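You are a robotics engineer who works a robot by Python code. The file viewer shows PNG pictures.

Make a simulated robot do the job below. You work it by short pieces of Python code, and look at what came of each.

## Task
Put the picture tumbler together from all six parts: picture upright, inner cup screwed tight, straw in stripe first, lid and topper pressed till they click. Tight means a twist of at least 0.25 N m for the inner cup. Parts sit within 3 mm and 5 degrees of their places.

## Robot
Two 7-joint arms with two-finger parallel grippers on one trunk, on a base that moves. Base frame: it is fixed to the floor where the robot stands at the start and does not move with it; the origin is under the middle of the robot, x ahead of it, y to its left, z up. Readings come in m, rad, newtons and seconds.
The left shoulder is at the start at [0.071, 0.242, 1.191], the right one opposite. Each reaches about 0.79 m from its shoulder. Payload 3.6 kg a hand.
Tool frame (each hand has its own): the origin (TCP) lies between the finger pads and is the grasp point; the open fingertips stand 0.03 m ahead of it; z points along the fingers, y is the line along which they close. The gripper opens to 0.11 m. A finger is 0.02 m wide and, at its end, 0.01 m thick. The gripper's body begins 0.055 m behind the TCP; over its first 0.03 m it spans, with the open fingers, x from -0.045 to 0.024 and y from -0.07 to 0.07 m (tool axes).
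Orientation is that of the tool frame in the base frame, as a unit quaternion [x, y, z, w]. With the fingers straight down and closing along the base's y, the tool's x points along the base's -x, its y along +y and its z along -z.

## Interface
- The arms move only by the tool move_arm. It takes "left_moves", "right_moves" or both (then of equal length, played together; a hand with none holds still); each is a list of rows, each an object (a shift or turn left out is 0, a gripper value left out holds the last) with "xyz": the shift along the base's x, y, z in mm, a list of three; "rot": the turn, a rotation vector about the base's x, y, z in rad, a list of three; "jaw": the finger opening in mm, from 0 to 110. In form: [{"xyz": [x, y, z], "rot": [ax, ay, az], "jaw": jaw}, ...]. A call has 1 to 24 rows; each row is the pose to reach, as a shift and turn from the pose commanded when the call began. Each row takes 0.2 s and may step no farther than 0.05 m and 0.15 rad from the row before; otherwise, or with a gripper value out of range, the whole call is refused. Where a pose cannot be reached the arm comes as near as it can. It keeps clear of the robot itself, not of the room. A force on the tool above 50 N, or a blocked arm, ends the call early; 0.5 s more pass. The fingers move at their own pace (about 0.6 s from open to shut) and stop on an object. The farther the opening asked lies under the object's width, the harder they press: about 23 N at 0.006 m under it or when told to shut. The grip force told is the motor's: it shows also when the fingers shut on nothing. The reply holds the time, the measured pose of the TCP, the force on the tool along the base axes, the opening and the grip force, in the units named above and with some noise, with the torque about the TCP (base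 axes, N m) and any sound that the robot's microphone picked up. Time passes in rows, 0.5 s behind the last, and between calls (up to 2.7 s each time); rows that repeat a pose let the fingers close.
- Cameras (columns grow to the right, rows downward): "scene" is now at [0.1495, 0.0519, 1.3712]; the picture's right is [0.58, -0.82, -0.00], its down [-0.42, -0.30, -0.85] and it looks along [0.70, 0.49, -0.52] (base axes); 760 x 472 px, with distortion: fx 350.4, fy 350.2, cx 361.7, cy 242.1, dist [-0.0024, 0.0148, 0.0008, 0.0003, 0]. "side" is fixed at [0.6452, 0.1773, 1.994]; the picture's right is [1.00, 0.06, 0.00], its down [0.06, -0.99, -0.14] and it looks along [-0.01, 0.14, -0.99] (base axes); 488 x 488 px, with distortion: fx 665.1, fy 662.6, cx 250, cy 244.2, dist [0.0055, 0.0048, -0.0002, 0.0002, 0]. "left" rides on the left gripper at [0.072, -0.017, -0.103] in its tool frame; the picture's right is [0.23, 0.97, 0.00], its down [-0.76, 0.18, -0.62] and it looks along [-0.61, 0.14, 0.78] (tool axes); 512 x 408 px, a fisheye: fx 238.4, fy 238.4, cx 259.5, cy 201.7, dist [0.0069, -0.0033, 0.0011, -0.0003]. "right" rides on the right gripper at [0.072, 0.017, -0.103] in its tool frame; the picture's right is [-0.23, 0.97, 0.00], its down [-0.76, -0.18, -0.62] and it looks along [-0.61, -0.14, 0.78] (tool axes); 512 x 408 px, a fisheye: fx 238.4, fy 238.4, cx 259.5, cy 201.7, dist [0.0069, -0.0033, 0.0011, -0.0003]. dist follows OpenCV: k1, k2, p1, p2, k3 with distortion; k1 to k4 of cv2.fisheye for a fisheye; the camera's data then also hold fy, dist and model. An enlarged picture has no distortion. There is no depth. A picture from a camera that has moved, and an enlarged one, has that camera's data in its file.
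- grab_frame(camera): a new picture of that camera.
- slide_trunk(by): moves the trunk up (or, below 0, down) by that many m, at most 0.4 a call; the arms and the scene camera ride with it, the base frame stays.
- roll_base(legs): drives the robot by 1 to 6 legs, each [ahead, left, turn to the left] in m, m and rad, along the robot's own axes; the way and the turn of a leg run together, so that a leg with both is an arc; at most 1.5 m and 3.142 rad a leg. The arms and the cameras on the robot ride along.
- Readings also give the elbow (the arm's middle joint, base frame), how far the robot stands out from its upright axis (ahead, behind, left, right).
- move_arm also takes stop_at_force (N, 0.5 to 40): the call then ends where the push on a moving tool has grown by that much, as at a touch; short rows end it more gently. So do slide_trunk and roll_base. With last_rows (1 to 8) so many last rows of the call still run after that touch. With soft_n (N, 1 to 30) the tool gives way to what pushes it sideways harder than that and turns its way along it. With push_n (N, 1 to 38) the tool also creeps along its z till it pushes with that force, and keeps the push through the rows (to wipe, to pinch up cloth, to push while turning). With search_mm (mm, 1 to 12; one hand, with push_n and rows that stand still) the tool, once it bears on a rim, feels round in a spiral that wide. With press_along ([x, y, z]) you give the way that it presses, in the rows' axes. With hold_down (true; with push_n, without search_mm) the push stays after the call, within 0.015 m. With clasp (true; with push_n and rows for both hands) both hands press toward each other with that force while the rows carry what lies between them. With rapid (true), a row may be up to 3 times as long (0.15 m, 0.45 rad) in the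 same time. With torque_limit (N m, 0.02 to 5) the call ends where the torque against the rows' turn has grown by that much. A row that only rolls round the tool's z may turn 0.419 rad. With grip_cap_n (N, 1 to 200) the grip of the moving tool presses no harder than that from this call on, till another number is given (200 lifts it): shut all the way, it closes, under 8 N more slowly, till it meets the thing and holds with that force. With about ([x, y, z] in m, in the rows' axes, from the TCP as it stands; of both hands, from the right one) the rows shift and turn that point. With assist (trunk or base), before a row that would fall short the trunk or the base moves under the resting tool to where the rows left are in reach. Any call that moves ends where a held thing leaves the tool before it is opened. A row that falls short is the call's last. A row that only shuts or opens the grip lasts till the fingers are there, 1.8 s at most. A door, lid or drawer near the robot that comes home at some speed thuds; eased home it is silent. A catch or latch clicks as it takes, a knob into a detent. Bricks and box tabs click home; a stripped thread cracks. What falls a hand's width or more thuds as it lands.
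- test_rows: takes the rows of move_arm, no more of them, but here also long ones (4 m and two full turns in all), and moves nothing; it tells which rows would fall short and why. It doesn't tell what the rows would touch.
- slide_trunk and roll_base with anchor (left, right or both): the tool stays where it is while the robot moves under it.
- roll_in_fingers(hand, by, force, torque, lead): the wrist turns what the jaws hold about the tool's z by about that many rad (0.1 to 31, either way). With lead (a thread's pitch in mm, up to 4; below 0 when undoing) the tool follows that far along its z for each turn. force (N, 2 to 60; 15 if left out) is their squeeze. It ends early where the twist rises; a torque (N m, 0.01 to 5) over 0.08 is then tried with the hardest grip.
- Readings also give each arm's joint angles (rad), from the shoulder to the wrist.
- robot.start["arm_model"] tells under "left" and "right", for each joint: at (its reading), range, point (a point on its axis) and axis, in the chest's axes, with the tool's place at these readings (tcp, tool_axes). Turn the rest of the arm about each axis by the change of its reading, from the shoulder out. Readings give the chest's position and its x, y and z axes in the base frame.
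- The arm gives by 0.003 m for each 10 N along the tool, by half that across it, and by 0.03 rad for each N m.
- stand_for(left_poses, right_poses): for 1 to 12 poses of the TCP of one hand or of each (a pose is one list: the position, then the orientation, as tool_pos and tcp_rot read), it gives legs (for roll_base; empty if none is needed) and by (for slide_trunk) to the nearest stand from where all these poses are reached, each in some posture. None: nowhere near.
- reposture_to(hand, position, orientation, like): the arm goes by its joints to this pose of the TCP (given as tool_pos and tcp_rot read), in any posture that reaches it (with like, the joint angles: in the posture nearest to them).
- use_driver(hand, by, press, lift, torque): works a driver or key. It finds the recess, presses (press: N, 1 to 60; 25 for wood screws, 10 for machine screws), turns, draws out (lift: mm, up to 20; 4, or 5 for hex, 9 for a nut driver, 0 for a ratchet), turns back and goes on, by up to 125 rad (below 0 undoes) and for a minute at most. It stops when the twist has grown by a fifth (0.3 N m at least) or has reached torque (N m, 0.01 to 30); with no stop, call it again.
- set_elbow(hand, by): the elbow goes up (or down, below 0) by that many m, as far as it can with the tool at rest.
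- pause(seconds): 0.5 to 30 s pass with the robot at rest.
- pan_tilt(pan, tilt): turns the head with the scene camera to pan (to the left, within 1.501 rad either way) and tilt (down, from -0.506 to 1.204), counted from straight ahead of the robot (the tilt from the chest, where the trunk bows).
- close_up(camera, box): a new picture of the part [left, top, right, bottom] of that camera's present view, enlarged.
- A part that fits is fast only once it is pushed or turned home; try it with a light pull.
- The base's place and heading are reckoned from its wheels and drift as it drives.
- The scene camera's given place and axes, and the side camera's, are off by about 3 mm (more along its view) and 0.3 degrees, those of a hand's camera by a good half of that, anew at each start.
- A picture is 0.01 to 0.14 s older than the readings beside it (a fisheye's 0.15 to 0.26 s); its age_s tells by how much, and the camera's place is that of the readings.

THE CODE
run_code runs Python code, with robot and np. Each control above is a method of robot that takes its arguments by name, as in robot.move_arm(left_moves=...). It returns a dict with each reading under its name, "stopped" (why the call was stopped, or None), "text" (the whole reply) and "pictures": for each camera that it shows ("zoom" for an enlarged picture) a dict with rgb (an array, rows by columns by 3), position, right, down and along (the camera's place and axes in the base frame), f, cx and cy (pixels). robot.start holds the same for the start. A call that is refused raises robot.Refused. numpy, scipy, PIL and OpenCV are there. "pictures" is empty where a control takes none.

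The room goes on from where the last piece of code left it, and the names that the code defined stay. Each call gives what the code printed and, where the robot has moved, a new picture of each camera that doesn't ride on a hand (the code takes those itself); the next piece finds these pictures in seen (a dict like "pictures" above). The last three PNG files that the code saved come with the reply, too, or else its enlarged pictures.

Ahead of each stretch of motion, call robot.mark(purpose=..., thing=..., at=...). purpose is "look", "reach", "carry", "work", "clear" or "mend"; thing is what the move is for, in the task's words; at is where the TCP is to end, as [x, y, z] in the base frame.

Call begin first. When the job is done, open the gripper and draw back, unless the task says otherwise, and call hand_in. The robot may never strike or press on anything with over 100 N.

Request:
begin()

```text
The code runs in /workdir/runs/start0.
time_s: 0.0
left_tool_pos: [0.3734, 0.4111, 1.2108]
left_tcp_rot: [-0.001, 1.0, 0.0, 0.001]
left_ft_force: [0.3, 0.8, 0.6]
left_moment: [0.0, -0.01, 0.01]
left_grip_width: 0.1101
left_grip_force: 0.1
left_joint angles: [0.173, 2.21, 0.192, 1.869, 2.861, -1.911, 0.969]
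left_elbow: [0.0921, 0.4881, 1.3833]
right_tool_pos: [0.5158, -0.3558, 1.1568]
right_tcp_rot: [0.0, 1.0, 0.0, -0.001]
right_ft_force: [-0.6, -0.1, 0.4]
right_moment: [0.0, 0.0, 0.03]
right_grip_width: 0.1099
right_grip_force: 0.1
right_joint angles: [2.075, 0.939, -1.611, 1.47, -2.243, 2.334, 2.833]
right_elbow: [0.2629, -0.475, 1.2646]
trunk travel left (down, up): [-0.307, 0.456]
robot x, y, heading: [-0.0015, -0.0007, -0.001]
stands out: [0.566, 0.292, 0.565, 0.541]
chest position: [0.0504, 0.001, 1.1936]
chest axes: [[0.9899, 0.0, -0.1414], [0.0, 1.0, 0.0], [0.1414, 0.0, 0.9899]]
head pan, tilt: [0.614, 0.545]
at 0 s; pictures: scene, side
```

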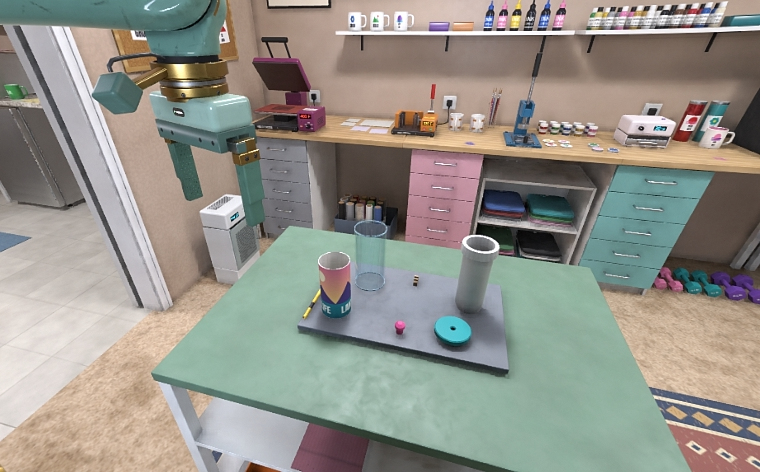

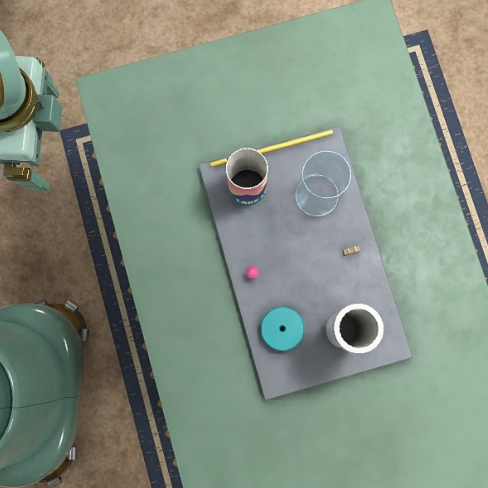

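```python
from PIL import Image
import cv2, json
print(robot.start.keys())
for k,p in robot.start['pictures'].items():
    print(k,{a:b for a,b in p.items() if a!='rgb'})
print(robot.start['arm_model'])
Z={}
def zoom(cam,box,name):
    r=robot.close_up(camera=cam,box=box)
    p=r['pictures']['zoom']; Z[name]=p
    Image.fromarray(p['rgb']).save(name+'.png')
    print(name,p['rgb'].shape,{a:b for a,b in p.items() if a!='rgb'})
    return p
zoom('scene',[285,200,525,380],'a')
zoom('side',[180,110,420,400],'b')
```

```text
dict_keys(['stopped', 'text', 'time_s', 'left_tool_pos', 'left_tcp_rot', 'left_ft_force', 'left_moment', 'left_grip_width', 'left_grip_force', 'left_joint angles', 'left_elbow', 'right_tool_pos', 'right_tcp_rot', 'right_ft_force', 'right_moment', 'right_grip_width', 'right_grip_force', 'right_joint angles', 'right_elbow', 'trunk travel left (down, up)', 'robot x, y, heading', 'stands out', 'chest position', 'chest axes', 'head pan, tilt', 'pictures', 'arm_model'])
scene {'position': array([0.1495, 0.0519, 1.3712]), 'right': array([ 5.765e-01, -8.171e-01, -3.000e-04]), 'down': array([-0.424 , -0.2989, -0.8549]), 'along': array([ 0.6985,  0.493 , -0.5188]), 'f': 350.4, 'cx': 361.7, 'cy': 242.1, 'fy': 350.2, 'dist': array([-0.0024,  0.0148,  0.0008,  0.0003,  0.    ]), 'model': 'radial', 'age_s': 0.099}
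right {'position': array([ 0.4424, -0.337 ,  1.2604]), 'right': array([ 2.271e-01,  9.739e-01, -6.000e-04]), 'down': array([ 0.7618, -0.1772,  0.6232]), 'along': array([ 0.6068, -0.142 , -0.7821]), 'f': 238.4, 'cx': 259.5, 'cy': 201.7, 'fy': 238.4, 'dist': array([ 0.0069, -0.0033,  0.0011, -0.0003]), 'model': 'fisheye', 'age_s': 0.167}
left {'position': array([0.2992, 0.3924, 1.3152]), 'right': array([-2.295e-01,  9.733e-01,  9.000e-04]), 'down': array([0.7607, 0.1788, 0.6239]), 'along': array([ 0.6071,  0.1438, -0.7815]), 'f': 238.4, 'cx': 259.5, 'cy': 201.7, 'fy': 238.4, 'dist': array([ 0.0069, -0.0033,  0.0011, -0.0003]), 'model': 'fisheye', 'age_s': 0.185}
side {'position': array([0.6452, 0.1773, 1.994 ]), 'right': array([0.9981, 0.0612, 0.    ]), 'down': array([ 0.0606, -0.988 , -0.1418]), 'along': array([-0.0087,  0.1415, -0.9899]), 'f': 665.1, 'cx': 250.0, 'cy': 244.2, 'fy': 662.6, 'dist': array([ 0.0055,  0.0048, -0.0002,  0.0002,  0.    ]), 'model': 'radial', 'age_s': 0.075}
{'left': {'at': [0.17279, 2.21046, 0.19251, 1.86837, 2.8599, -1.91079, 0.96848], 'range': [[-1.15192, 2.96706], [-0.40143, 2.56563], [-2.56563, 2.56563], [0.03491, 2.51327], [-2.86234, 2.86234], [-2.86234, 2.86234], [-3.00197, 3.00197]], 'point': [[0.0194, 0.1737, 0.0002], [0.0194, 0.2417, 0.0002], [0.0098, 0.3168, 0.0552], [0.0147, 0.4887, 0.193], [0.1055, 0.4783, 0.2245], [0.2875, 0.4108, 0.2507], [0.2954, 0.4109, 0.1962]], 'axis': [[0.0, -1.0, 0.0], [0.985, 0.0, 0.1723], [0.1029, -0.8023, -0.588], [0.3242, 0.5859, -0.7427], [-0.9292, 0.3445, -0.1338], [-0.7771, -0.4916, 0.393], [-0.1428, -0.0005, 0.9898]], 'slides': [False, False, False, False, False, False, False], 'tcp': [0.3147, 0.4109, 0.0626], 'tool_axes': [[-0.9898, -0.0011, -0.1428], [-0.0012, 1.0, 0.0004], [0.1428, 0.0005, -0.9898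]]}, 'right': {'at': [2.07607, 0.93829, -1.61164, 1.47027, -2.24188, 2.3342, 2.83215], 'range': [[-1.15192, 2.96706], [-0.40143, 2.56563], [-2.56563, 2.56563], [0.03491, 2.51327], [-2.86234, 2.86234], [-2.86234, 2.86234], [-3.00197, 3.00197]], 'point': [[0.0194, -0.1737, 0.0002], [0.0194, -0.2417, 0.0002], [0.0678, -0.3172, 0.027], [0.2019, -0.4762, 0.0999], [0.286, -0.4546, 0.1423], [0.4374, -0.3554, 0.2171], [0.4452, -0.3554, 0.1626]], 'axis': [[0.0, -1.0, 0.0], [0.4844, 0.0, -0.8748], [0.5171, -0.8066, 0.2863], [-0.4552, 0.0241, 0.8901], [0.7731, 0.5067, 0.3817], [0.3322, 0.8248, -0.4574], [0.1415, 0.0004, -0.9899]], 'slides': [False, False, False, False, False, False, False], 'tcp': [0.4643, -0.3553, 0.029], 'tool_axes': [[-0.9899, 0.0006, -0.1415], [0.0005, 1.0, 0.0005], [0.1415, 0.0004, -0.9899]]}}
a (473, 760, 3) {'position': array([0.1495, 0.0519, 1.3712]), 'right': array([ 5.765e-01, -8.171e-01, -3.000e-04]), 'down': array([-0.424 , -0.2989, -0.8549]), 'along': array([ 0.6985,  0.493 , -0.5188]), 'f': 919.9, 'cx': 266.4, 'cy': 110.6, 'age_s': 0.099}
b (488, 488, 3) {'position': array([0.6452, 0.1773, 1.994 ]), 'right': array([0.9981, 0.0612, 0.    ]), 'down': array([ 0.0606, -0.988 , -0.1418]), 'along': array([-0.0087,  0.1415, -0.9899]), 'f': 1115.3, 'cx': 160.1, 'cy': 225.7, 'age_s': 0.075}
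at 0 s; pictures: a.png, b.png
```

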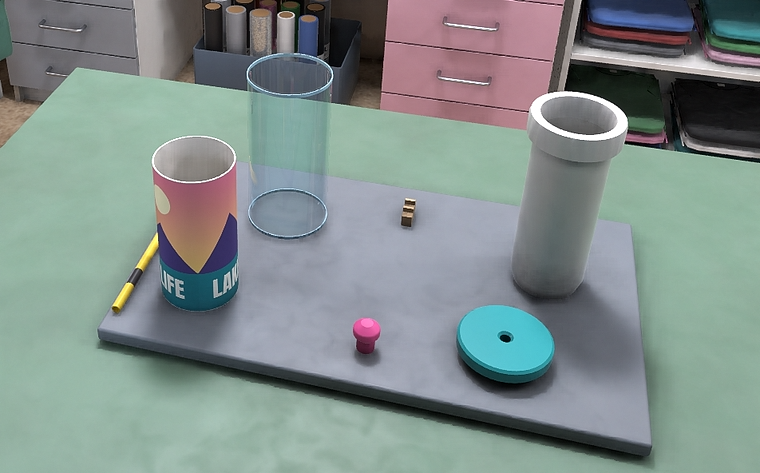

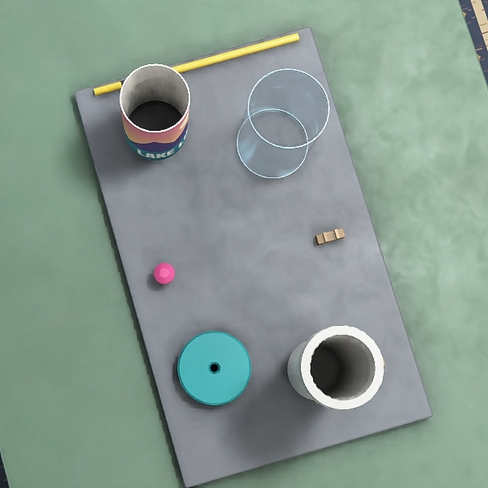

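```python
zoom('scene',[295,240,385,325],'a')
zoom('scene',[340,210,440,300],'b')
zoom('scene',[425,225,515,320],'c')
```

```text
a (473, 760, 3) {'position': array([0.1495, 0.0519, 1.3712]), 'right': array([ 5.765e-01, -8.171e-01, -3.000e-04]), 'down': array([-0.424 , -0.2989, -0.8549]), 'along': array([ 0.6985,  0.493 , -0.5188]), 'f': 1947.7, 'cx': 500.6, 'cy': 11.8, 'age_s': 0.099}
b (473, 760, 3) {'position': array([0.1495, 0.0519, 1.3712]), 'right': array([ 5.765e-01, -8.171e-01, -3.000e-04]), 'down': array([-0.424 , -0.2989, -0.8549]), 'along': array([ 0.6985,  0.493 , -0.5188]), 'f': 1839.0, 'cx': 231.4, 'cy': 168.5, 'age_s': 0.099}
c (473, 760, 3) {'position': array([0.1495, 0.0519, 1.3712]), 'right': array([ 5.765e-01, -8.171e-01, -3.000e-04]), 'down': array([-0.424 , -0.2989, -0.8549]), 'along': array([ 0.6985,  0.493 , -0.5188]), 'f': 1743.3, 'cx': -158.7, 'cy': 85.2, 'age_s': 0.099}
at 0 s; pictures: a.png, b.png, c.png
```

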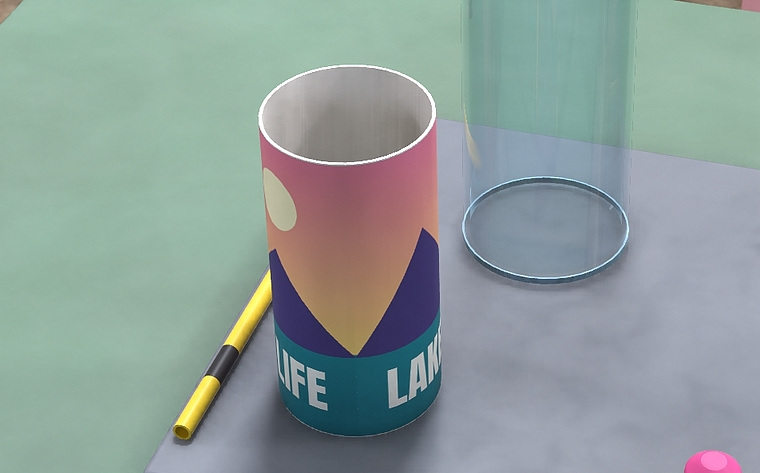

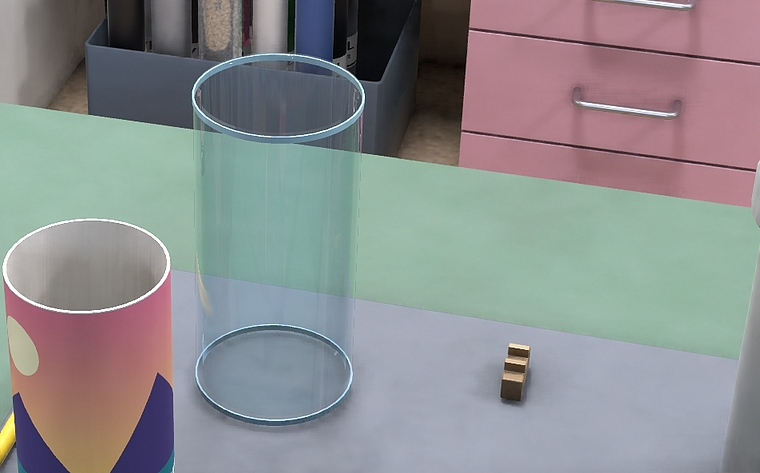

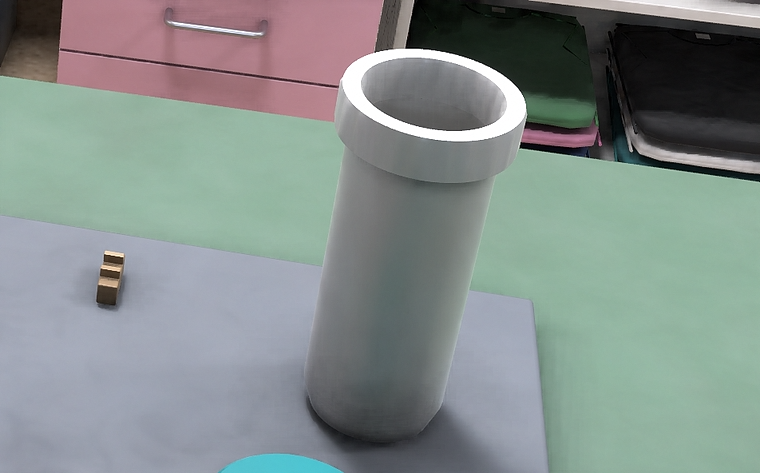

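```python
zoom('scene',[385,300,480,355],'d')
zoom('scene',[385,260,445,300],'e')
zoom('side',[200,120,360,230],'f')
```

```text
d (473, 760, 3) {'position': array([0.1495, 0.0519, 1.3712]), 'right': array([ 5.765e-01, -8.171e-01, -3.000e-04]), 'down': array([-0.424 , -0.2989, -0.8549]), 'along': array([ 0.6985,  0.493 , -0.5188]), 'f': 2805.9, 'cx': -186.8, 'cy': -447.2, 'age_s': 0.099}
e (473, 760, 3) {'position': array([0.1495, 0.0519, 1.3712]), 'right': array([ 5.765e-01, -8.171e-01, -3.000e-04]), 'down': array([-0.424 , -0.2989, -0.8549]), 'along': array([ 0.6985,  0.493 , -0.5188]), 'f': 4135.9, 'cx': -249.3, 'cy': -211.1, 'age_s': 0.099}
f (488, 488, 3) {'position': array([0.6452, 0.1773, 1.994 ]), 'right': array([0.9981, 0.0612, 0.    ]), 'down': array([ 0.0606, -0.988 , -0.1418]), 'along': array([-0.0087,  0.1415, -0.9899]), 'f': 2028.6, 'cx': 152.5, 'cy': 455.7, 'age_s': 0.075}
at 0 s; pictures: d.png, e.png, f.png
```

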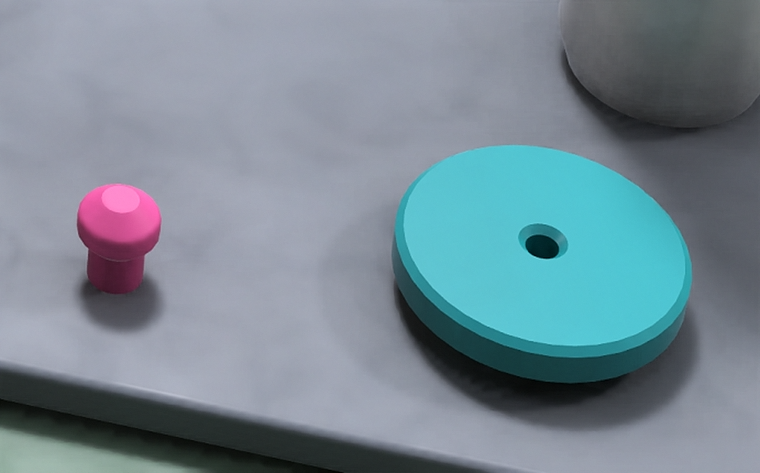

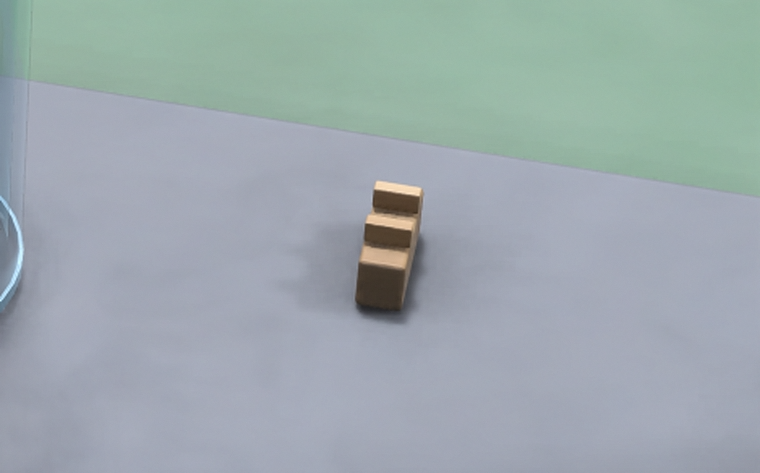

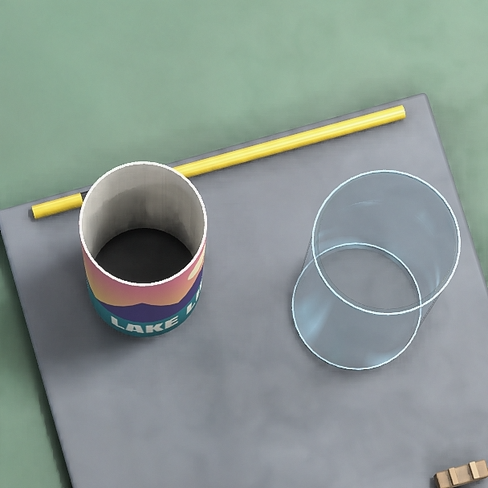

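```python
from scipy.spatial.transform import Rotation as R
from scipy.optimize import least_squares
np.set_printoptions(precision=4,suppress=True)
def Rc(p):
    M=np.array([p['right'],p['down'],p['along']]).T
    u,s,vt=np.linalg.svd(M); return u@vt
def Kc(p): return np.array([[p['f'],0,p['cx']],[0,p.get('fy',p['f']),p['cy']],[0,0,1.]])
def ray(p,uv):
    uv=np.array(uv,float).reshape(-1,1,2)
    if p.get('model')=='fisheye': n=cv2.fisheye.undistortPoints(uv,Kc(p),np.array(p['dist'],float))
    else: n=cv2.undistortPoints(uv,Kc(p),np.array(p.get('dist',np.zeros(5)),float))
    n=n.reshape(-1,2); d=np.c_[n,np.ones(len(n))]@Rc(p).T
    d/=np.linalg.norm(d,axis=1)[:,None]
    return d if len(d)>1 else d[0]
def proj(p,X):
    X=np.array(X,float).reshape(-1,3); c=(X-p['position'])@Rc(p)
    if p.get('model')=='fisheye': u,_=cv2.fisheye.projectPoints(c.reshape(-1,1,3),np.zeros(3),np.zeros(3),Kc(p),np.array(p['dist'],float))
    else: u,_=cv2.projectPoints(c.reshape(-1,1,3),np.zeros(3),np.zeros(3),Kc(p),np.array(p.get('dist',np.zeros(5)),float))
    u=u.reshape(-1,2); return u if len(u)>1 else u[0]
def onz(p,uv,z):
    d=np.atleast_2d(ray(p,uv)); X=p['position']+d*((z-p['position'][2])/d[:,2])[:,None]
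    return X if len(X)>1 else X[0]
def tri(*obs):
    A=np.zeros((3,3));b=np.zeros(3)
    for p,uv in obs:
        d=ray(p,uv);M=np.eye(3)-np.outer(d,d);A+=M;b+=M@p['position']
    X=np.linalg.solve(A,b)
    return X,[round(float(np.linalg.norm(np.cross(ray(p,uv),X-p['position'])))*1000,1) for p,uv in obs]
def zoom(cam,box,name,save=True):
    r=robot.close_up(camera=cam,box=[int(round(b)) for b in box])
    p=r['pictures']['zoom']; Z[name]=p
    if save: Image.fromarray(p['rgb']).save(name+'.png')
    return p
S0=robot.start['pictures']['scene'];T0=robot.start['pictures']['side']
print('table corner',tri((S0,(152,373)),(T0,(76,78))))
print('mat corners',tri((S0,(298.5,326)),(T0,(200,165))),tri((S0,(508,370)),(T0,(265,398))),tri((S0,(501,285)),(T0,(411,356))))
print('straw end',tri((Z['a'],(182,432)),(Z['f'],(33,212))))
zoom('side',[235,255,335,355],'g')
zoom('side',[315,288,396,369],'h')
zoom('side',[282,142,363,223],'i')
```

```text
table corner (array([0.2858, 0.6474, 0.7958]), [2.2, 2.2])
mat corners (array([0.5329, 0.4901, 0.8101]), [2.9, 2.9]) (array([0.6771, 0.0793, 0.8129]), [1.8, 1.8]) (array([0.9267, 0.1671, 0.8182]), [1.8, 1.8])
straw end (array([0.5531, 0.49  , 0.8192]), [3.2, 3.2])
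at 0 s; pictures: g.png, h.png, i.png
```

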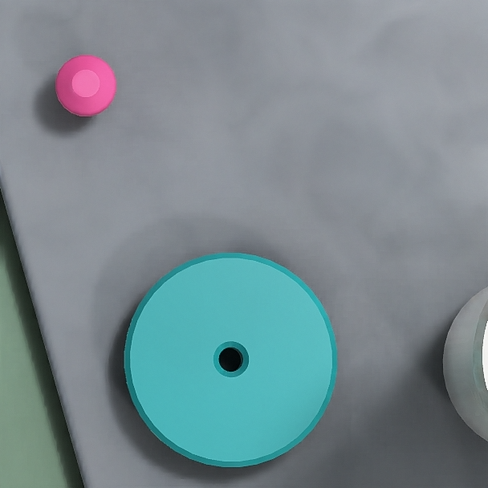

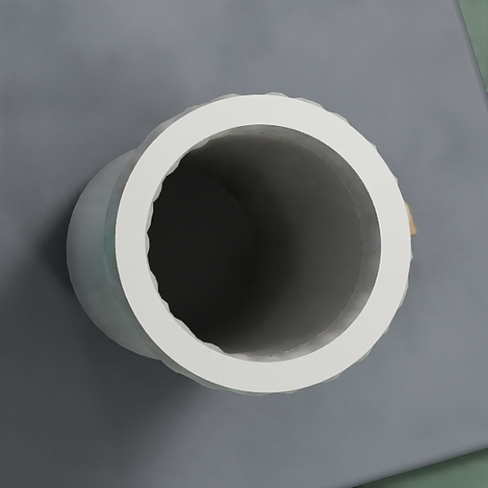

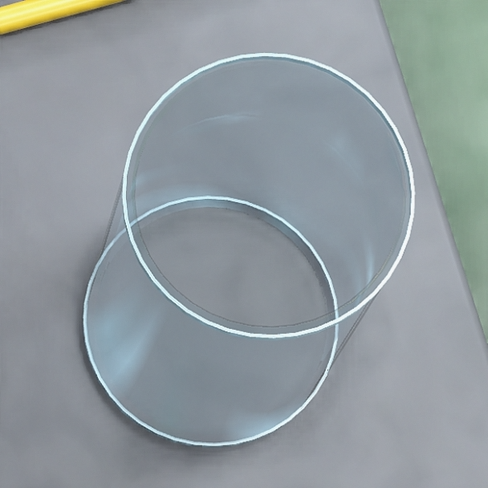

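```python
from scipy.ndimage import map_coordinates, gaussian_filter
def circ(c,r,n=72,a0=0,a1=2*np.pi,ax=None):
    a=np.linspace(a0,a1,n,endpoint=False)
    P=np.c_[r*np.cos(a),r*np.sin(a),0*a]
    if ax is not None: P=R.from_rotvec(ax).apply(P)
    return np.array(c)+P
def fitc(obs,x0,fixz=None):
    def res(x):
        z=x[2] if fixz is None else fixz
        out=[]
        for p,pts in obs:
            C=proj(p,circ([x[0],x[1],z],x[3],360))
            for q in np.array(pts,float):
                i=np.argmin(((C-q)**2).sum(1)); t=C[(i+1)%360]-C[i-1]; t/=np.linalg.norm(t)
                d=q-C[i]; out.append((t[0]*d[1]-t[1]*d[0])/p['f']*1000)
        if fixz is not None: out.append(x[2]-fixz)
        return np.array(out)
    s=least_squares(res,x0,x_scale=0.001,diff_step=1e-5)
    return s.x,np.sqrt((s.fun**2).mean())
shell_s=[(192,97),(364,98),(278,54),(280,137),(215,124),(345,123)]
shell_t=[(123,195),(415,197),(268,53),(270,337)]
print('shell top',fitc([(Z['b'],shell_s[:4]),(Z['i'],shell_t)],[.75,.44,.97,.038]))
print('shell bot',fitc([(Z['b'],[(195,372),(353,374),(274,324),(275,420)]),(Z['i'],[(83,322),(339,322),(210,196),(212,446)])],[.75,.44,.82,.038]))
print('sleeve top',fitc([(Z['a'],[(258,117),(437,112),(352,65),(345,165)]),(Z['f'],[(79,224),(208,222),(143,161),(144,285)])],[.63,.44,.95,.034]))
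print('cup top',fitc([(Z['c'],[(341,84),(526,107),(415,49),(450,141)]),(Z['h'],[(115,243),(411,243),(263,95),(263,392)])],[.8,.2,.99,.038]))
print('cup top in',fitc([(Z['c'],[(361,85),(506,103),(420,57),(447,130)]),(Z['h'],[(146,243),(381,243),(263,124),(263,362)])],[.8,.2,.99,.03]))
print('lid hole',tri((Z['d'],(543,241)),(Z['g'],(231,359))))
print('lid top',fitc([(Z['d'],[(404,222),(686,268),(515,145),(575,345)]),(Z['g'],[(130,359),(332,359),(231,258),(231,461)])],[.69,.19,.83,.036]))
print('topper top',tri((Z['d'],(121,199)),(Z['g'],(86,83))))
print('straw far',onz(Z['f'],(405,112),.819),onz(Z['f'],(33,212),.819))
for uv in [(76,78),(183,487),(392,0),(487,295)]: print(onz(T0,uv,.797))
```

```text
shell top (array([0.7477, 0.4456, 0.9749, 0.0382]), np.float64(2.6631291908720867))
shell bot (array([0.7478, 0.4458, 0.8209, 0.0385]), np.float64(2.345992147961912))
sleeve top (array([0.6214, 0.4541, 0.9507, 0.0341]), np.float64(2.497059548325845))
cup top (array([0.806 , 0.2076, 0.9864, 0.0373]), np.float64(2.648797201196797))
cup top in (array([0.8062, 0.2075, 0.9867, 0.0295]), np.float64(2.589299998086267))
lid hole (array([0.6991, 0.2017, 0.8341]), [3.0, 3.0])
lid top (array([0.6987, 0.2029, 0.8344, 0.036 ]), np.float64(2.199692038153076))
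topper top (array([0.6413, 0.2962, 0.8421]), [3.1, 3.1])
straw far [0.7733 0.5624 0.819 ] [0.5549 0.4872 0.819 ]
[0.288  0.6453 0.797 ]
[ 0.5452 -0.0829  0.797 ]
[0.8772 0.8387 0.797 ]
[1.0653 0.2821 0.797 ]
at 0 s; pictures: none, as the robot has not moved
```

```python
def grab(cam,name=None):
    p=robot.grab_frame(camera=cam)['pictures'][cam]
    if name: Z[name]=p; Image.fromarray(p['rgb']).save(name+'.png')
    return p
L0=grab('left','L0');R0=grab('right','R0')
print(proj(L0,[[.7477,.4456,.9],[.62,.454,.88],[.806,.2076,.9]]))
u,v=proj(L0,[.69,.46,.9])
zoom('left',[u-55,v-50,u+55,v+50],'L0z')
```

```text
[[239.3826 237.5033]
 [253.3471 194.4853]
 [151.5013 235.7378]]
at 0 s; pictures: L0.png, R0.png, L0z.png
```

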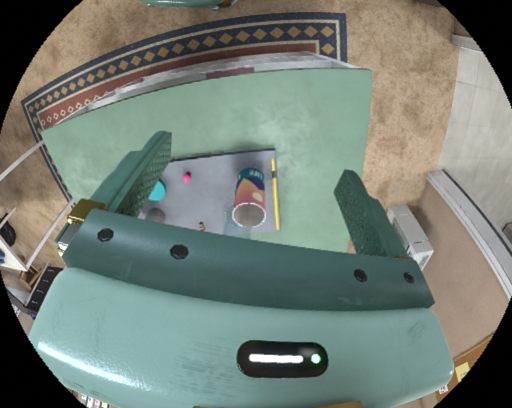

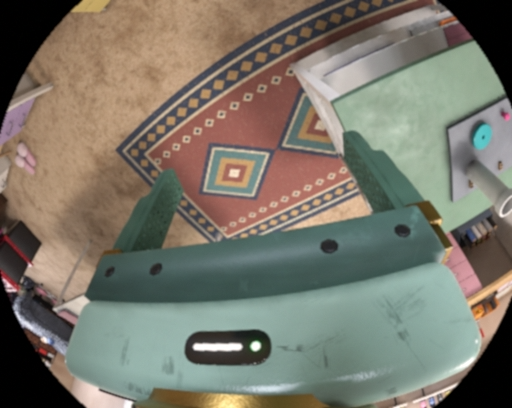

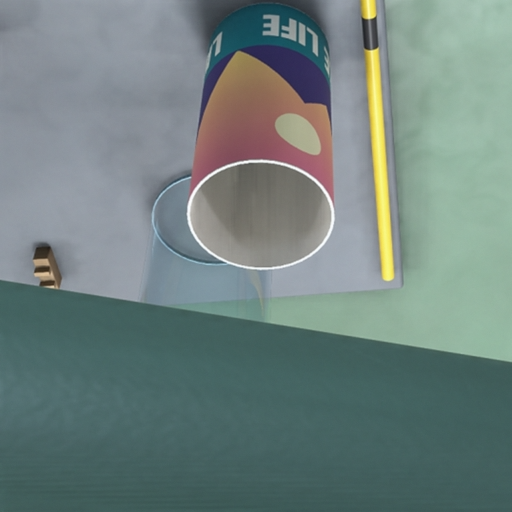

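```python
zoom('side',[0,270,218,488],'base')
zoom('side',[0,30,170,200],'lh')
zoom('scene',[60,30,300,240],'lh2')
for uv in [(83,365),(86,335),(72,305),(74,453),(55,485)]: print(onz(T0,uv,.1),onz(T0,uv,.3))
AM=robot.start['arm_model']
def fk(h,q,frames=False):
    m=AM[h];T=np.eye(4);pts=[];axs=[]
    for i in range(7):
        a=np.array(m['axis'][i]);a=a/np.linalg.norm(a);p=np.array(m['point'][i])
        pts.append(T[:3,:3]@p+T[:3,3]);axs.append(T[:3,:3]@a)
        t=q[i]-m['at'][i];K=np.array([[0,-a[2],a[1]],[a[2],0,-a[0]],[-a[1],a[0],0]])
        Ri=np.eye(3)+np.sin(t)*K+(1-np.cos(t))*K@K
        Ti=np.eye(4);Ti[:3,:3]=Ri;Ti[:3,3]=p-Ri@p;T=T@Ti
    P=T[:3,:3]@np.array(m['tcp'])+T[:3,3];M=T[:3,:3]@np.array(m['tool_axes']).T
    return (P,M,np.array(pts),np.array(axs)) if frames else (P,M)
st=robot.start
C=np.array(st['chest axes']).T;cp=np.array(st['chest position'])
for h in ['left','right']:
    P,M=fk(h,st[h+'_joint angles']);print(C@P+cp,st[h+'_tool_pos']);print(C@M)
TH=0.339
def down(yaw): return R.from_euler('z',yaw)*R.from_quat([0,1,0,0])
def pose(p,r): return [float(x) for x in p]+[float(x) for x in r.as_quat()]
print(robot.stand_for(right_poses=[pose([.748,.446,1.17],down(TH)),pose([.748,.446,1.0],down(TH)),pose([.806,.208,1.0],down(TH)),pose([.7,.2,.85],down(TH))],left_poses=[pose([.72,.545,.845],down(TH)),pose([.748,.446,1.13],down(TH))]))
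```

```text
[0.1824 0.0768 0.1   ] [0.2313 0.0874 0.3   ]
[0.1827 0.1605 0.1   ] [0.2316 0.1623 0.3   ]
[0.1349 0.2424 0.1   ] [0.1888 0.2356 0.3   ]
[ 0.181  -0.1628  0.1   ] [ 0.23   -0.1269  0.3   ]
[ 0.1377 -0.2503  0.1   ] [ 0.1913 -0.2051  0.3   ]
[0.3705 0.4117 1.2108] [0.3734, 0.4111, 1.2108]
[[-1.     -0.0013  0.0003]
 [-0.0013  1.     -0.0007]
 [-0.0003 -0.0006 -1.    ]]
[ 0.5142 -0.3548  1.1564] [0.5158, -0.3558, 1.1568]
[[-0.9999  0.0024  0.0003]
 [ 0.0024  1.      0.0001]
 [-0.0003  0.0001 -0.9999]]
{'stopped': None, 'text': 'legs: None\nby: None', 'legs': None, 'by': None, 'pictures': {}}
at 0 s; pictures: scene, side, base.png, lh.png, lh2.png
```

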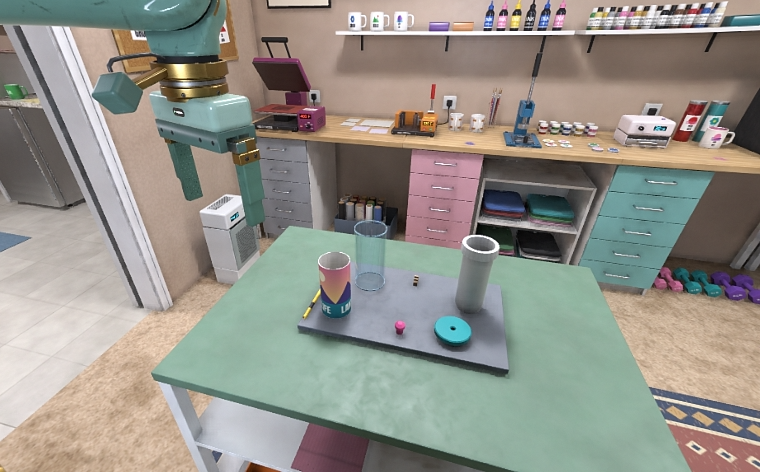

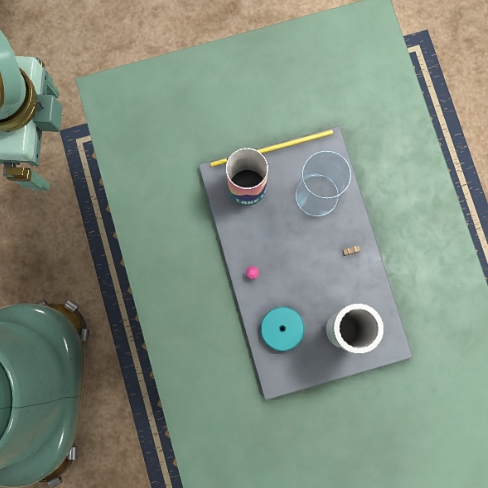

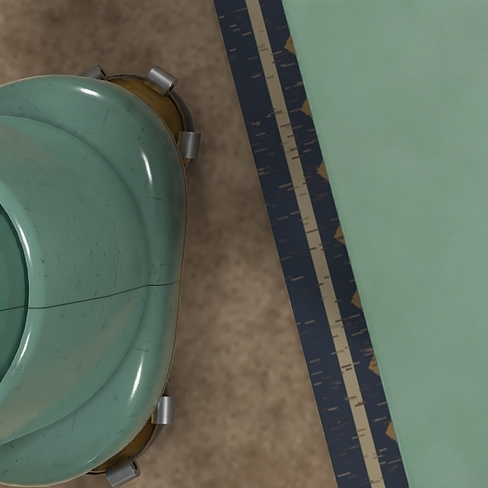

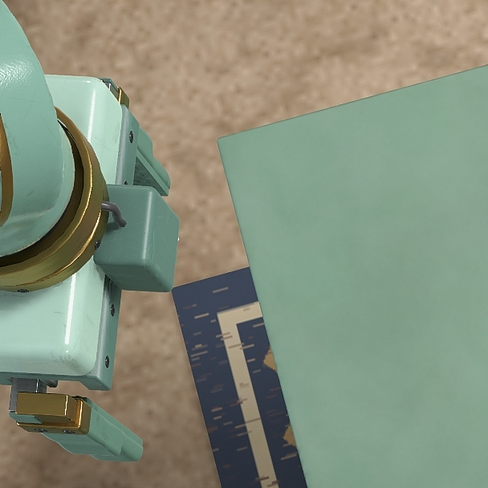

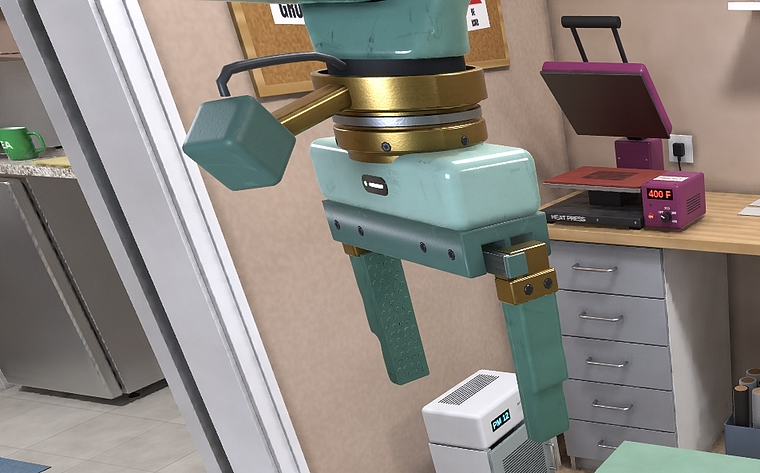

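```python
Rt=R.from_euler('z',TH)
def W(u,v,z): return Rt.apply([u,v,z])
def UV(X): return Rt.inv().apply(X)
def ori(az,pitch):  # az: azimuth rel. to table, pitch below the horizontal (90 = fingers down); camera under / toward the robot
    return R.from_euler('z',TH+np.radians(az))*R.from_euler('y',-np.radians(90-pitch))*R.from_quat([0,1,0,0])
def ikstep(h,q,P,M,it=12):
    lim=np.array(AM[h]['range']);mid=lim.mean(1);hw=(lim[:,1]-lim[:,0])/2
    q=np.array(q,float)
    for k in range(it):
        p,m,pts,axs=fk(h,q,True)
        e=np.r_[P-p,.3*R.from_matrix(M@m.T).as_rotvec()]
        J=np.r_[np.cross(axs,p-pts).T,.3*axs.T]
        w=np.ones(7)
        for _ in range(3):
            Jw=J*w;Ji=Jw.T@np.linalg.inv(Jw@Jw.T+1e-4*np.eye(6))
            g=-((q-mid)/hw)**7*.05*(k<it-4)
            dq=Ji@e+w*((np.eye(7)-Ji@Jw)@g)
            bad=((q+dq>lim[:,1])|(q+dq<lim[:,0]))&(w>0)
            if not bad.any():break
            w[bad]=0
        q=np.clip(q+np.clip(dq,-.3,.3),lim[:,0],lim[:,1])
    p,m,pts,_=fk(h,q,True)
    return q,np.linalg.norm(P-p),R.from_matrix(M@m.T).magnitude(),pts
def sim(h,stand,seq,dz=0):
    u,v,d=stand;Rb=R.from_euler('z',TH+np.radians(d)).as_matrix();Cc=Rb@C;cc=W(u,v,dz)+Rb@cp
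    q=np.array(st[h+'_joint angles']);P0,M0=fk(h,q)
    for name,X,r in seq:
        P1=Cc.T@(W(*X)-cc);M1=Cc.T@r.as_matrix();rv=R.from_matrix(M1@M0.T).as_rotvec()
        n=int(max(np.linalg.norm(P1-P0)/.05,np.linalg.norm(rv)/.15))+1;we=0
        for i in range(1,n+1):
            q,e,a,pts=ikstep(h,q,P0+(P1-P0)*i/n,R.from_rotvec(rv*i/n).as_matrix()@M0);we=max(we,e+.1*a)
        print(h[0],name.ljust(9),np.round(q,2),'err %.0f worst %.0f'%(e*1e3,we*1e3),'elb',np.round(UV(Cc@pts[3]+cc),2))
        P0,M0=P1,M1
Ls=[('pre',(.66,.285,.96),ori(-40,10)),('sleeve',(.737,.221,.94),ori(-40,10)),('up',(.737,.221,1.11),ori(-40,10)),('over',(.853,.171,1.11),ori(-40,10)),('hold',(.853,.171,.93),ori(-40,10))]
Rs=[('cup',(.829,-.073,1.0),ori(20,90)),('up',(.829,-.073,1.17),ori(20,90)),('over',(.853,.171,1.17),ori(20,90)),('in',(.853,.171,1.01),ori(20,90)),('lid',(.726,-.043,.855),ori(10,90)),('lidon',(.853,.171,1.03),ori(10,90)),
 ('straw',(.88,.274,.846),ori(0,90)),('strawup',(.83,.165,1.22),ori(25,0)),('strawin',(.83,.165,1.02),ori(25,0)),('topper',(.703,.066,.86),ori(10,90)),('topon',(.853,.171,1.1),ori(10,90))]
for s in [(.245,.26,10),(.24,.28,14)]:
    print(s);sim('left',s,Ls);sim('right',s,Rs)
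```

```text
(0.245, 0.26, 10)
l pre       [-1.08  2.4   0.7   2.42 -0.43 -0.8   2.42] err 123 worst 138 elb [0.47 0.75 1.25]
l sleeve    [-1.08  2.4   0.81  2.35 -0.3  -0.68  2.3 ] err 202 worst 219 elb [0.47 0.74 1.26]
l up        [-1.08  2.4   1.17  2.31  0.13 -0.59  1.98] err 135 worst 196 elb [0.47 0.74 1.27]
l over      [-1.08  2.4   1.21  2.27  0.3  -0.59  1.82] err 234 worst 243 elb [0.47 0.74 1.27]
l hold      [-1.08  2.4   0.91  2.29 -0.05 -0.59  2.15] err 293 worst 314 elb [0.47 0.74 1.26]
r cup       [ 1.7   1.1  -1.56  1.46 -2.19  1.91  2.72] err 0 worst 0 elb [ 0.57 -0.2   1.19]
r up        [ 2.18  0.99 -1.74  1.29 -2.26  2.35  2.4 ] err 0 worst 0 elb [ 0.57 -0.18  1.27]
r over      [ 2.05  0.44 -1.61  1.1  -2.16  2.26  2.83] err 0 worst 0 elb [ 0.65 -0.02  1.29]
r in        [ 1.57  0.5  -1.28  1.28 -2.51  2.16  2.96] err 0 worst 0 elb [ 0.66 -0.04  1.16]
r lid       [ 0.53  1.04 -0.53  1.86 -2.73  2.    3.  ] err 0 worst 0 elb [ 0.49 -0.21  1.04]
r lidon     [ 1.52  0.47 -1.13  1.28 -2.72  2.35  3.  ] err 0 worst 0 elb [ 0.66 -0.03  1.15]
r straw     [ 1.44 -0.2  -0.85  0.05 -2.81  1.63  3.  ] err 10 worst 28 elb [0.63 0.17 1.13]
r strawup   [ 1.58 -0.2  -0.71  0.05 -2.86  1.    3.  ] err 336 worst 431 elb [0.64 0.17 1.17]
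r strawin   [ 1.58 -0.2  -0.71  0.05 -2.86  1.    3.  ] err 230 worst 396 elb [0.64 0.17 1.17]
r topper    [ 1.34 -0.2  -1.37  0.05 -2.65  1.93  2.8 ] err 192 worst 370 elb [0.62 0.17 1.09]
r topon     [ 1.89 -0.2  -1.45  0.05 -2.65  2.38  2.47] err 77 worst 218 elb [0.63 0.18 1.25]
(0.24, 0.28, 14)
l pre       [-1.02  2.38  0.75  2.45 -0.41 -0.68  2.37] err 167 worst 184 elb [0.42 0.78 1.27]
l sleeve    [-1.02  2.38  0.85  2.21 -0.54 -0.34  2.42] err 254 worst 276 elb [0.42 0.78 1.27]
l up        [-1.02  2.38  1.15  2.28  0.08 -0.4   1.95] err 186 worst 256 elb [0.42 0.78 1.28]
l over      [-1.02  2.38  1.09  2.02  0.   -0.22  1.88] err 301 worst 309 elb [0.42 0.78 1.28]
l hold      [-1.02  2.38  1.07  2.06 -0.3  -0.22  2.2 ] err 363 worst 373 elb [0.42 0.78 1.27]
r cup       [ 1.72  1.24 -1.59  1.48 -2.18  1.9   2.67] err 0 worst 0 elb [ 0.56 -0.18  1.19]
r up        [ 2.23  1.12 -1.77  1.31 -2.34  2.42  2.31] err 0 worst 0 elb [ 0.57 -0.16  1.27]
r over      [ 2.06  0.6  -1.62  1.21 -2.19  2.29  2.83] err 0 worst 0 elb [ 0.65 -0.02  1.28]
r in        [ 1.54  0.67 -1.26  1.39 -2.51  2.17  2.96] err 0 worst 0 elb [ 0.66 -0.04  1.15]
r lid       [ 0.28  1.11 -0.28  1.87 -2.67  1.94  2.97] err 0 worst 0 elb [ 0.48 -0.19  1.05]
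r lidon     [ 1.49  0.63 -1.1   1.38 -2.71  2.37  3.  ] err 0 worst 0 elb [ 0.66 -0.03  1.14]
r straw     [ 1.42 -0.11 -1.01  0.12 -2.71  1.71  3.  ] err 17 worst 38 elb [0.64 0.19 1.12]
r strawup   [ 1.58 -0.11 -0.92  0.12 -2.71  1.08  3.  ] err 348 worst 446 elb [0.65 0.19 1.17]
r strawin   [ 1.58 -0.11 -0.99  0.12 -2.71  1.08  3.  ] err 249 worst 413 elb [0.65 0.19 1.17]
r topper    [ 1.32 -0.11 -1.52  0.12 -2.53  1.96  2.84] err 213 worst 357 elb [0.63 0.19 1.08]
r topon     [ 1.88 -0.11 -1.45  0.12 -2.74  2.46  2.45] err 103 worst 244 elb [0.64 0.2  1.25]
at 0 s; pictures: none, as the robot has not moved
```

```python
def ikstep(h,q0,P,M,reg=.004):
    lim=np.array(AM[h]['range']);q0=np.clip(q0,lim[:,0]+1e-4,lim[:,1]-1e-4)
    def f(q):
        p,m=fk(h,q);return np.r_[p-P,-.3*R.from_matrix(M@m.T).as_rotvec(),reg*(q-q0)]
    def jac(q):
        p,m,pts,axs=fk(h,q,True);return np.r_[np.cross(axs,p-pts).T,.3*axs.T,reg*np.eye(7)]
    q=least_squares(f,q0,jac,bounds=(lim[:,0],lim[:,1]),max_nfev=40).x
    p,m,pts,_=fk(h,q,True)
    return q,np.linalg.norm(P-p),R.from_matrix(M@m.T).magnitude(),pts
for s in [(.245,.26,10)]:
    print(s);sim('left',s,Ls);sim('right',s,Rs)
def allsol(h,stand,X,r,n=40,dz=0):
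    u,v,d=stand;Rb=R.from_euler('z',TH+np.radians(d)).as_matrix();Cc=Rb@C;cc=W(u,v,dz)+Rb@cp
    lim=np.array(AM[h]['range']);rng=np.random.default_rng(0);out=[]
    for i in range(n):
        q,e,a,pts=ikstep(h,rng.uniform(lim[:,0],lim[:,1]),Cc.T@(W(*X)-cc),Cc.T@r.as_matrix(),.001)
        if e<.002 and a<.01: out.append(np.r_[q,UV(Cc@pts[3]+cc)])
    out=np.array(sorted(out,key=lambda x:(x[5]>0,x[2])))
    return np.round(out,2)
print(allsol('left',(.245,.26,10),Ls[1][1],Ls[1][2]))
print(allsol('right',(.245,.26,10),Rs[8][1],Rs[8][2]))
```

```text
(0.245, 0.26, 10)
l pre       [-1.15  2.57  0.73  2.35 -0.36 -0.96  2.49] err 87 worst 100 elb [0.51 0.71 1.24]
l sleeve    [-1.15  2.57  0.85  2.2  -0.35 -0.7   2.42] err 157 worst 173 elb [0.51 0.71 1.25]
l up        [-1.15  2.57  1.21  2.21  0.16 -0.71  2.02] err 89 worst 150 elb [0.51 0.7  1.26]
l over      [-1.15  2.57  1.24  1.99  0.14 -0.44  1.91] err 175 worst 185 elb [0.51 0.7  1.26]
l hold      [-1.15  2.57  0.94  2.02 -0.37 -0.48  2.38] err 239 worst 256 elb [0.51 0.71 1.25]
r cup       [ 1.73  1.1  -1.59  1.46 -2.17  1.9   2.72] err 0 worst 0 elb [ 0.57 -0.2   1.19]
r up        [ 2.18  0.99 -1.74  1.29 -2.27  2.36  2.4 ] err 0 worst 0 elb [ 0.57 -0.18  1.27]
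r over      [ 2.02  0.44 -1.56  1.1  -2.23  2.31  2.81] err 0 worst 0 elb [ 0.65 -0.02  1.28]
r in        [ 1.6   0.51 -1.35  1.28 -2.43  2.1   3.  ] err 0 worst 0 elb [ 0.66 -0.04  1.17]
r lid       [ 0.53  1.04 -0.54  1.86 -2.72  1.99  3.  ] err 0 worst 0 elb [ 0.49 -0.21  1.04]
r lidon     [ 1.47  0.45 -1.04  1.28 -2.86  2.45  2.91] err 0 worst 0 elb [ 0.66 -0.03  1.14]
r straw     [ 1.44 -0.21 -0.79  0.03 -2.86  1.63  3.  ] err 10 worst 22 elb [0.63 0.17 1.13]
r strawup   [ 1.85  0.2   0.01  0.03 -2.21  1.06  1.65] err 250 worst 291 elb [0.66 0.03 1.26]
r strawin   [ 1.08  0.06  0.69  0.03 -1.56  1.25  0.13] err 199 worst 292 elb [0.62 0.04 1.03]
r topper    [ 1.35  0.09 -0.86  0.03 -2.86  1.91  2.45] err 161 worst 291 elb [0.65 0.08 1.1 ]
r topon     [ 1.89 -0.08 -1.16  0.03 -2.86  2.38  2.35] err 55 worst 186 elb [0.64 0.14 1.26]
[[ 1.37  0.24 -1.92  1.77 -0.28 -0.91  2.1   0.55  0.61  1.08]
 [ 1.18  0.28 -1.7   1.77 -0.26 -0.8   1.8   0.52  0.62  1.03]
 [ 0.95  0.28 -1.44  1.77 -0.18 -0.69  1.4   0.48  0.61  0.98]
 [ 0.78  0.25 -1.25  1.77 -0.06 -0.63  1.07  0.45  0.59  0.95]
 [ 0.72  0.22 -1.18  1.77 -0.   -0.61  0.94  0.44  0.58  0.94]
 [ 0.72  0.22 -1.17  1.78  0.01 -0.61  0.92  0.44  0.58  0.94]
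 [ 0.63  0.18 -1.07  1.77  0.1  -0.6   0.73  0.42  0.57  0.92]
 [ 0.35 -0.04 -0.73  1.78  0.48 -0.66 -0.02  0.36  0.49  0.89]
 [ 0.12 -0.4  -0.4   1.78  0.74 -0.89 -0.63  0.31  0.38  0.91]
 [ 1.37  0.24 -1.92  1.77  2.38  0.92 -1.52  0.55  0.61  1.08]
 [ 1.33  0.25 -1.87  1.77  2.4   0.89 -1.57  0.54  0.61  1.07]
 [ 1.02  0.29 -1.52  1.77  2.56  0.72 -1.98  0.49  0.61  1.  ]
 [ 0.8   0.25 -1.27  1.77  2.74  0.63 -2.35  0.46  0.6   0.95]
 [ 0.72  0.22 -1.17  1.77  2.83  0.61 -2.53  0.44  0.58  0.94]
 [ 0.69  0.21 -1.14  1.77  2.86  0.61 -2.58  0.43  0.58  0.93]
 [ 0.12 -0.4  -0.4   1.77 -2.86  0.89  2.04  0.31  0.38  0.91]
 [ 0.12 -0.4  -0.4   1.77 -2.86  0.89  2.04  0.31  0.38  0.91]]
[[ 1.42  0.98 -1.83  2.1  -0.33 -1.15  2.29  0.58 -0.17  1.13]
 [ 1.32  0.99 -1.71  2.1  -0.35 -1.11  2.23  0.57 -0.18  1.11]
 [ 1.02  0.99 -1.35  2.1  -0.36 -0.99  2.01  0.55 -0.18  1.07]
 [ 0.99  0.98 -1.31  2.1  -0.36 -0.97  1.98  0.55 -0.18  1.07]
 [ 0.9   0.97 -1.21  2.1  -0.35 -0.93  1.91  0.54 -0.18  1.05]
 [ 0.51  0.78 -0.69  2.1  -0.24 -0.74  1.41  0.49 -0.15  0.98]
 [ 0.46  0.74 -0.63  2.1  -0.21 -0.71  1.32  0.49 -0.14  0.97]
 [ 0.38  0.64 -0.49  2.1  -0.1  -0.66  1.08  0.47 -0.12  0.95]
 [ 0.28  0.44 -0.3   2.09  0.14 -0.62  0.64  0.44 -0.08  0.91]
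 [ 0.26  0.39 -0.26  2.1   0.22 -0.62  0.52  0.44 -0.06  0.91]
 [ 0.23 -0.2   0.14  2.09  0.81 -0.88 -0.43  0.4   0.1   0.89]
 [ 0.26 -0.35  0.25  2.09  0.89 -0.99 -0.59  0.4   0.14  0.9 ]
 [ 0.27 -0.37  0.27  2.09  0.9  -1.01 -0.61  0.4   0.15  0.9 ]
 [ 0.28 -0.4   0.3   2.09  0.91 -1.03 -0.64  0.4   0.16  0.91]
 [-1.15  2.45  0.56  2.1  -0.14 -1.53  2.88  0.63 -0.11  1.24]
 [-1.15  2.45  0.56  2.1  -0.14 -1.53  2.88  0.63 -0.11  1.24]
 [ 1.34  0.99 -1.74  2.09  2.19  1.12 -1.51  0.58 -0.18  1.12]
 [ 1.18  1.   -1.54  2.09  2.22  1.05 -1.58  0.56 -0.18  1.09]
 [ 1.14  1.   -1.49  2.09  2.23  1.03 -1.6   0.56 -0.18  1.09]
 [ 0.75  0.92 -1.02  2.09  2.35  0.86 -1.84  0.53 -0.17  1.03]
 [ 0.22 -0.02  0.03  2.1  -2.86  0.77  2.53  0.41  0.05  0.88]
 [ 0.28 -0.4   0.3   2.1  -2.78  1.03  1.95  0.4   0.16  0.91]
 [ 0.28 -0.4   0.3   2.1  -2.78  1.03  1.95  0.4   0.16  0.91]]
at 0 s; pictures: none, as the robot has not moved
```

```python
s=(.245,.24,8)
print(allsol('right',s,(.853,.171,1.01),ori(20,90),30))
print(allsol('right',s,(.829,-.073,1.06),ori(20,90),30))
print(allsol('left',(.25,.15,0),(.86,.274,.846),ori(0,85),30))
print(allsol('left',(.25,.15,0),(.737,.221,.97),ori(0,90),30))
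for X,r in [((.88,.274,.846),ori(0,90))]:
    print(robot.stand_for(left_poses=[pose(W(*X),r)])['text'])
print(robot.stand_for(right_poses=[pose(W(.829,-.073,1.0),ori(0,90))])['text'])
```

```text
[[ 1.47  0.34 -1.09  1.19  2.06 -2.34  1.39  0.65 -0.03  1.13]
 [ 1.28  0.19 -0.66  1.19  2.07 -2.86  1.67  0.64  0.01  1.08]
 [ 1.46  0.33 -1.05  1.19 -2.86  2.37  2.77  0.65 -0.02  1.13]
 [ 1.46  0.33 -1.05  1.19 -2.86  2.37  2.77  0.65 -0.02  1.13]
 [ 1.46  0.33 -1.05  1.19 -2.86  2.37  2.77  0.65 -0.02  1.13]
 [ 1.28  0.19 -0.66  1.19  2.62  2.86  2.22  0.64  0.01  1.08]]
[[ 1.54  0.95 -1.1   1.42  2.32 -2.39  1.12  0.58 -0.2   1.17]
 [ 1.31  0.84 -0.7   1.42  2.48 -2.86  1.46  0.59 -0.18  1.12]
 [-0.66  2.44  0.43  1.42  2.66 -1.39  0.42  0.57 -0.15  1.34]
 [-1.13  2.16  1.31  1.42  2.36 -1.93  0.84  0.57 -0.2   1.24]
 [ 2.16 -0.29  2.08  1.43 -1.61 -1.55 -0.71  0.62  0.11  1.31]
 [ 2.36 -0.13  2.43  1.43 -2.08 -1.29 -0.62  0.6   0.07  1.36]
 [ 2.43 -0.05  2.57  1.43 -2.27 -1.21 -0.55  0.6   0.05  1.38]
 [ 2.43  0.78 -2.57  1.43 -1.43  1.49  2.8   0.57 -0.17  1.32]
 [ 1.42  0.91 -0.91  1.43 -2.86  2.56  2.3   0.58 -0.19  1.15]
 [ 1.42  0.91 -0.91  1.43 -2.86  2.57  2.3   0.58 -0.19  1.15]
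 [-0.75  2.33  0.64  1.43 -1.5   1.53  2.8   0.57 -0.17  1.32]
 [-0.82  2.27  0.8   1.43 -1.64  1.63  2.8   0.57 -0.19  1.3 ]
 [-0.83  2.27  0.8   1.43 -1.64  1.63  2.8   0.57 -0.19  1.3 ]
 [-0.84  2.26  0.83  1.43 -1.66  1.65  2.8   0.57 -0.19  1.29]
 [ 1.44 -0.24  0.94  1.42  0.66  2.86  0.64  0.64  0.11  1.12]
 [ 1.44 -0.24  0.94  1.42  0.66  2.86  0.64  0.64  0.11  1.12]
 [ 1.44 -0.24  0.94  1.42  0.66  2.86  0.64  0.64  0.11  1.12]
 [ 1.79 -0.37  1.49  1.42  0.81  2.08  1.17  0.63  0.14  1.22]
 [ 2.23 -0.25  2.19  1.42  0.55  1.46  1.6   0.61  0.1   1.33]
 [ 2.39 -0.1   2.48  1.43  0.3   1.26  1.84  0.6   0.06  1.37]
 [ 2.43 -0.05  2.57  1.43  0.2   1.21  1.93  0.6   0.05  1.38]]
[[ 1.13  0.15 -0.89  0.96  1.35 -1.91  1.19  0.59  0.42  1.04]
 [ 0.99 -0.04 -0.41  0.96  0.96 -2.08  1.07  0.57  0.37  1.01]
 [ 0.96 -0.32  0.17  0.96  0.34 -2.06  0.74  0.56  0.3   1.01]
 [ 1.8   0.06 -2.5   0.96 -1.19  1.   -2.76  0.63  0.39  1.19]
 [ 1.6   0.21 -1.96  0.96 -1.86  1.3  -2.74  0.63  0.43  1.14]
 [ 1.47  0.25 -1.67  0.96 -2.17  1.48 -2.81  0.62  0.44  1.11]
 [ 0.98 -0.08 -0.32  0.96  2.59  2.1   2.74  0.57  0.36  1.  ]
 [ 0.98 -0.4   0.34  0.96  1.96  2.    2.45  0.55  0.28  1.02]]
[[ 1.43  0.36 -1.29  1.64  2.08 -2.19  1.98  0.61  0.48  1.11]
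 [ 1.14  0.22 -0.89  1.64  2.27 -2.86  2.37  0.59  0.44  1.04]
 [ 1.93  0.34 -1.96  1.64 -1.81  1.48 -2.34  0.62  0.47  1.25]
 [ 1.76  0.38 -1.73  1.64 -2.06  1.71 -2.41  0.62  0.48  1.2 ]
 [ 1.14  0.22 -0.89  1.64  2.82  2.86  2.91  0.59  0.44  1.04]]
legs: [[0.225, 0.075, 0.0]]
by: -0.1
legs: [[0.225, 0.15, 0.0], [0.0, 0.0, 0.524]]
by: 0.0
at 0 s; pictures: scene, side
```

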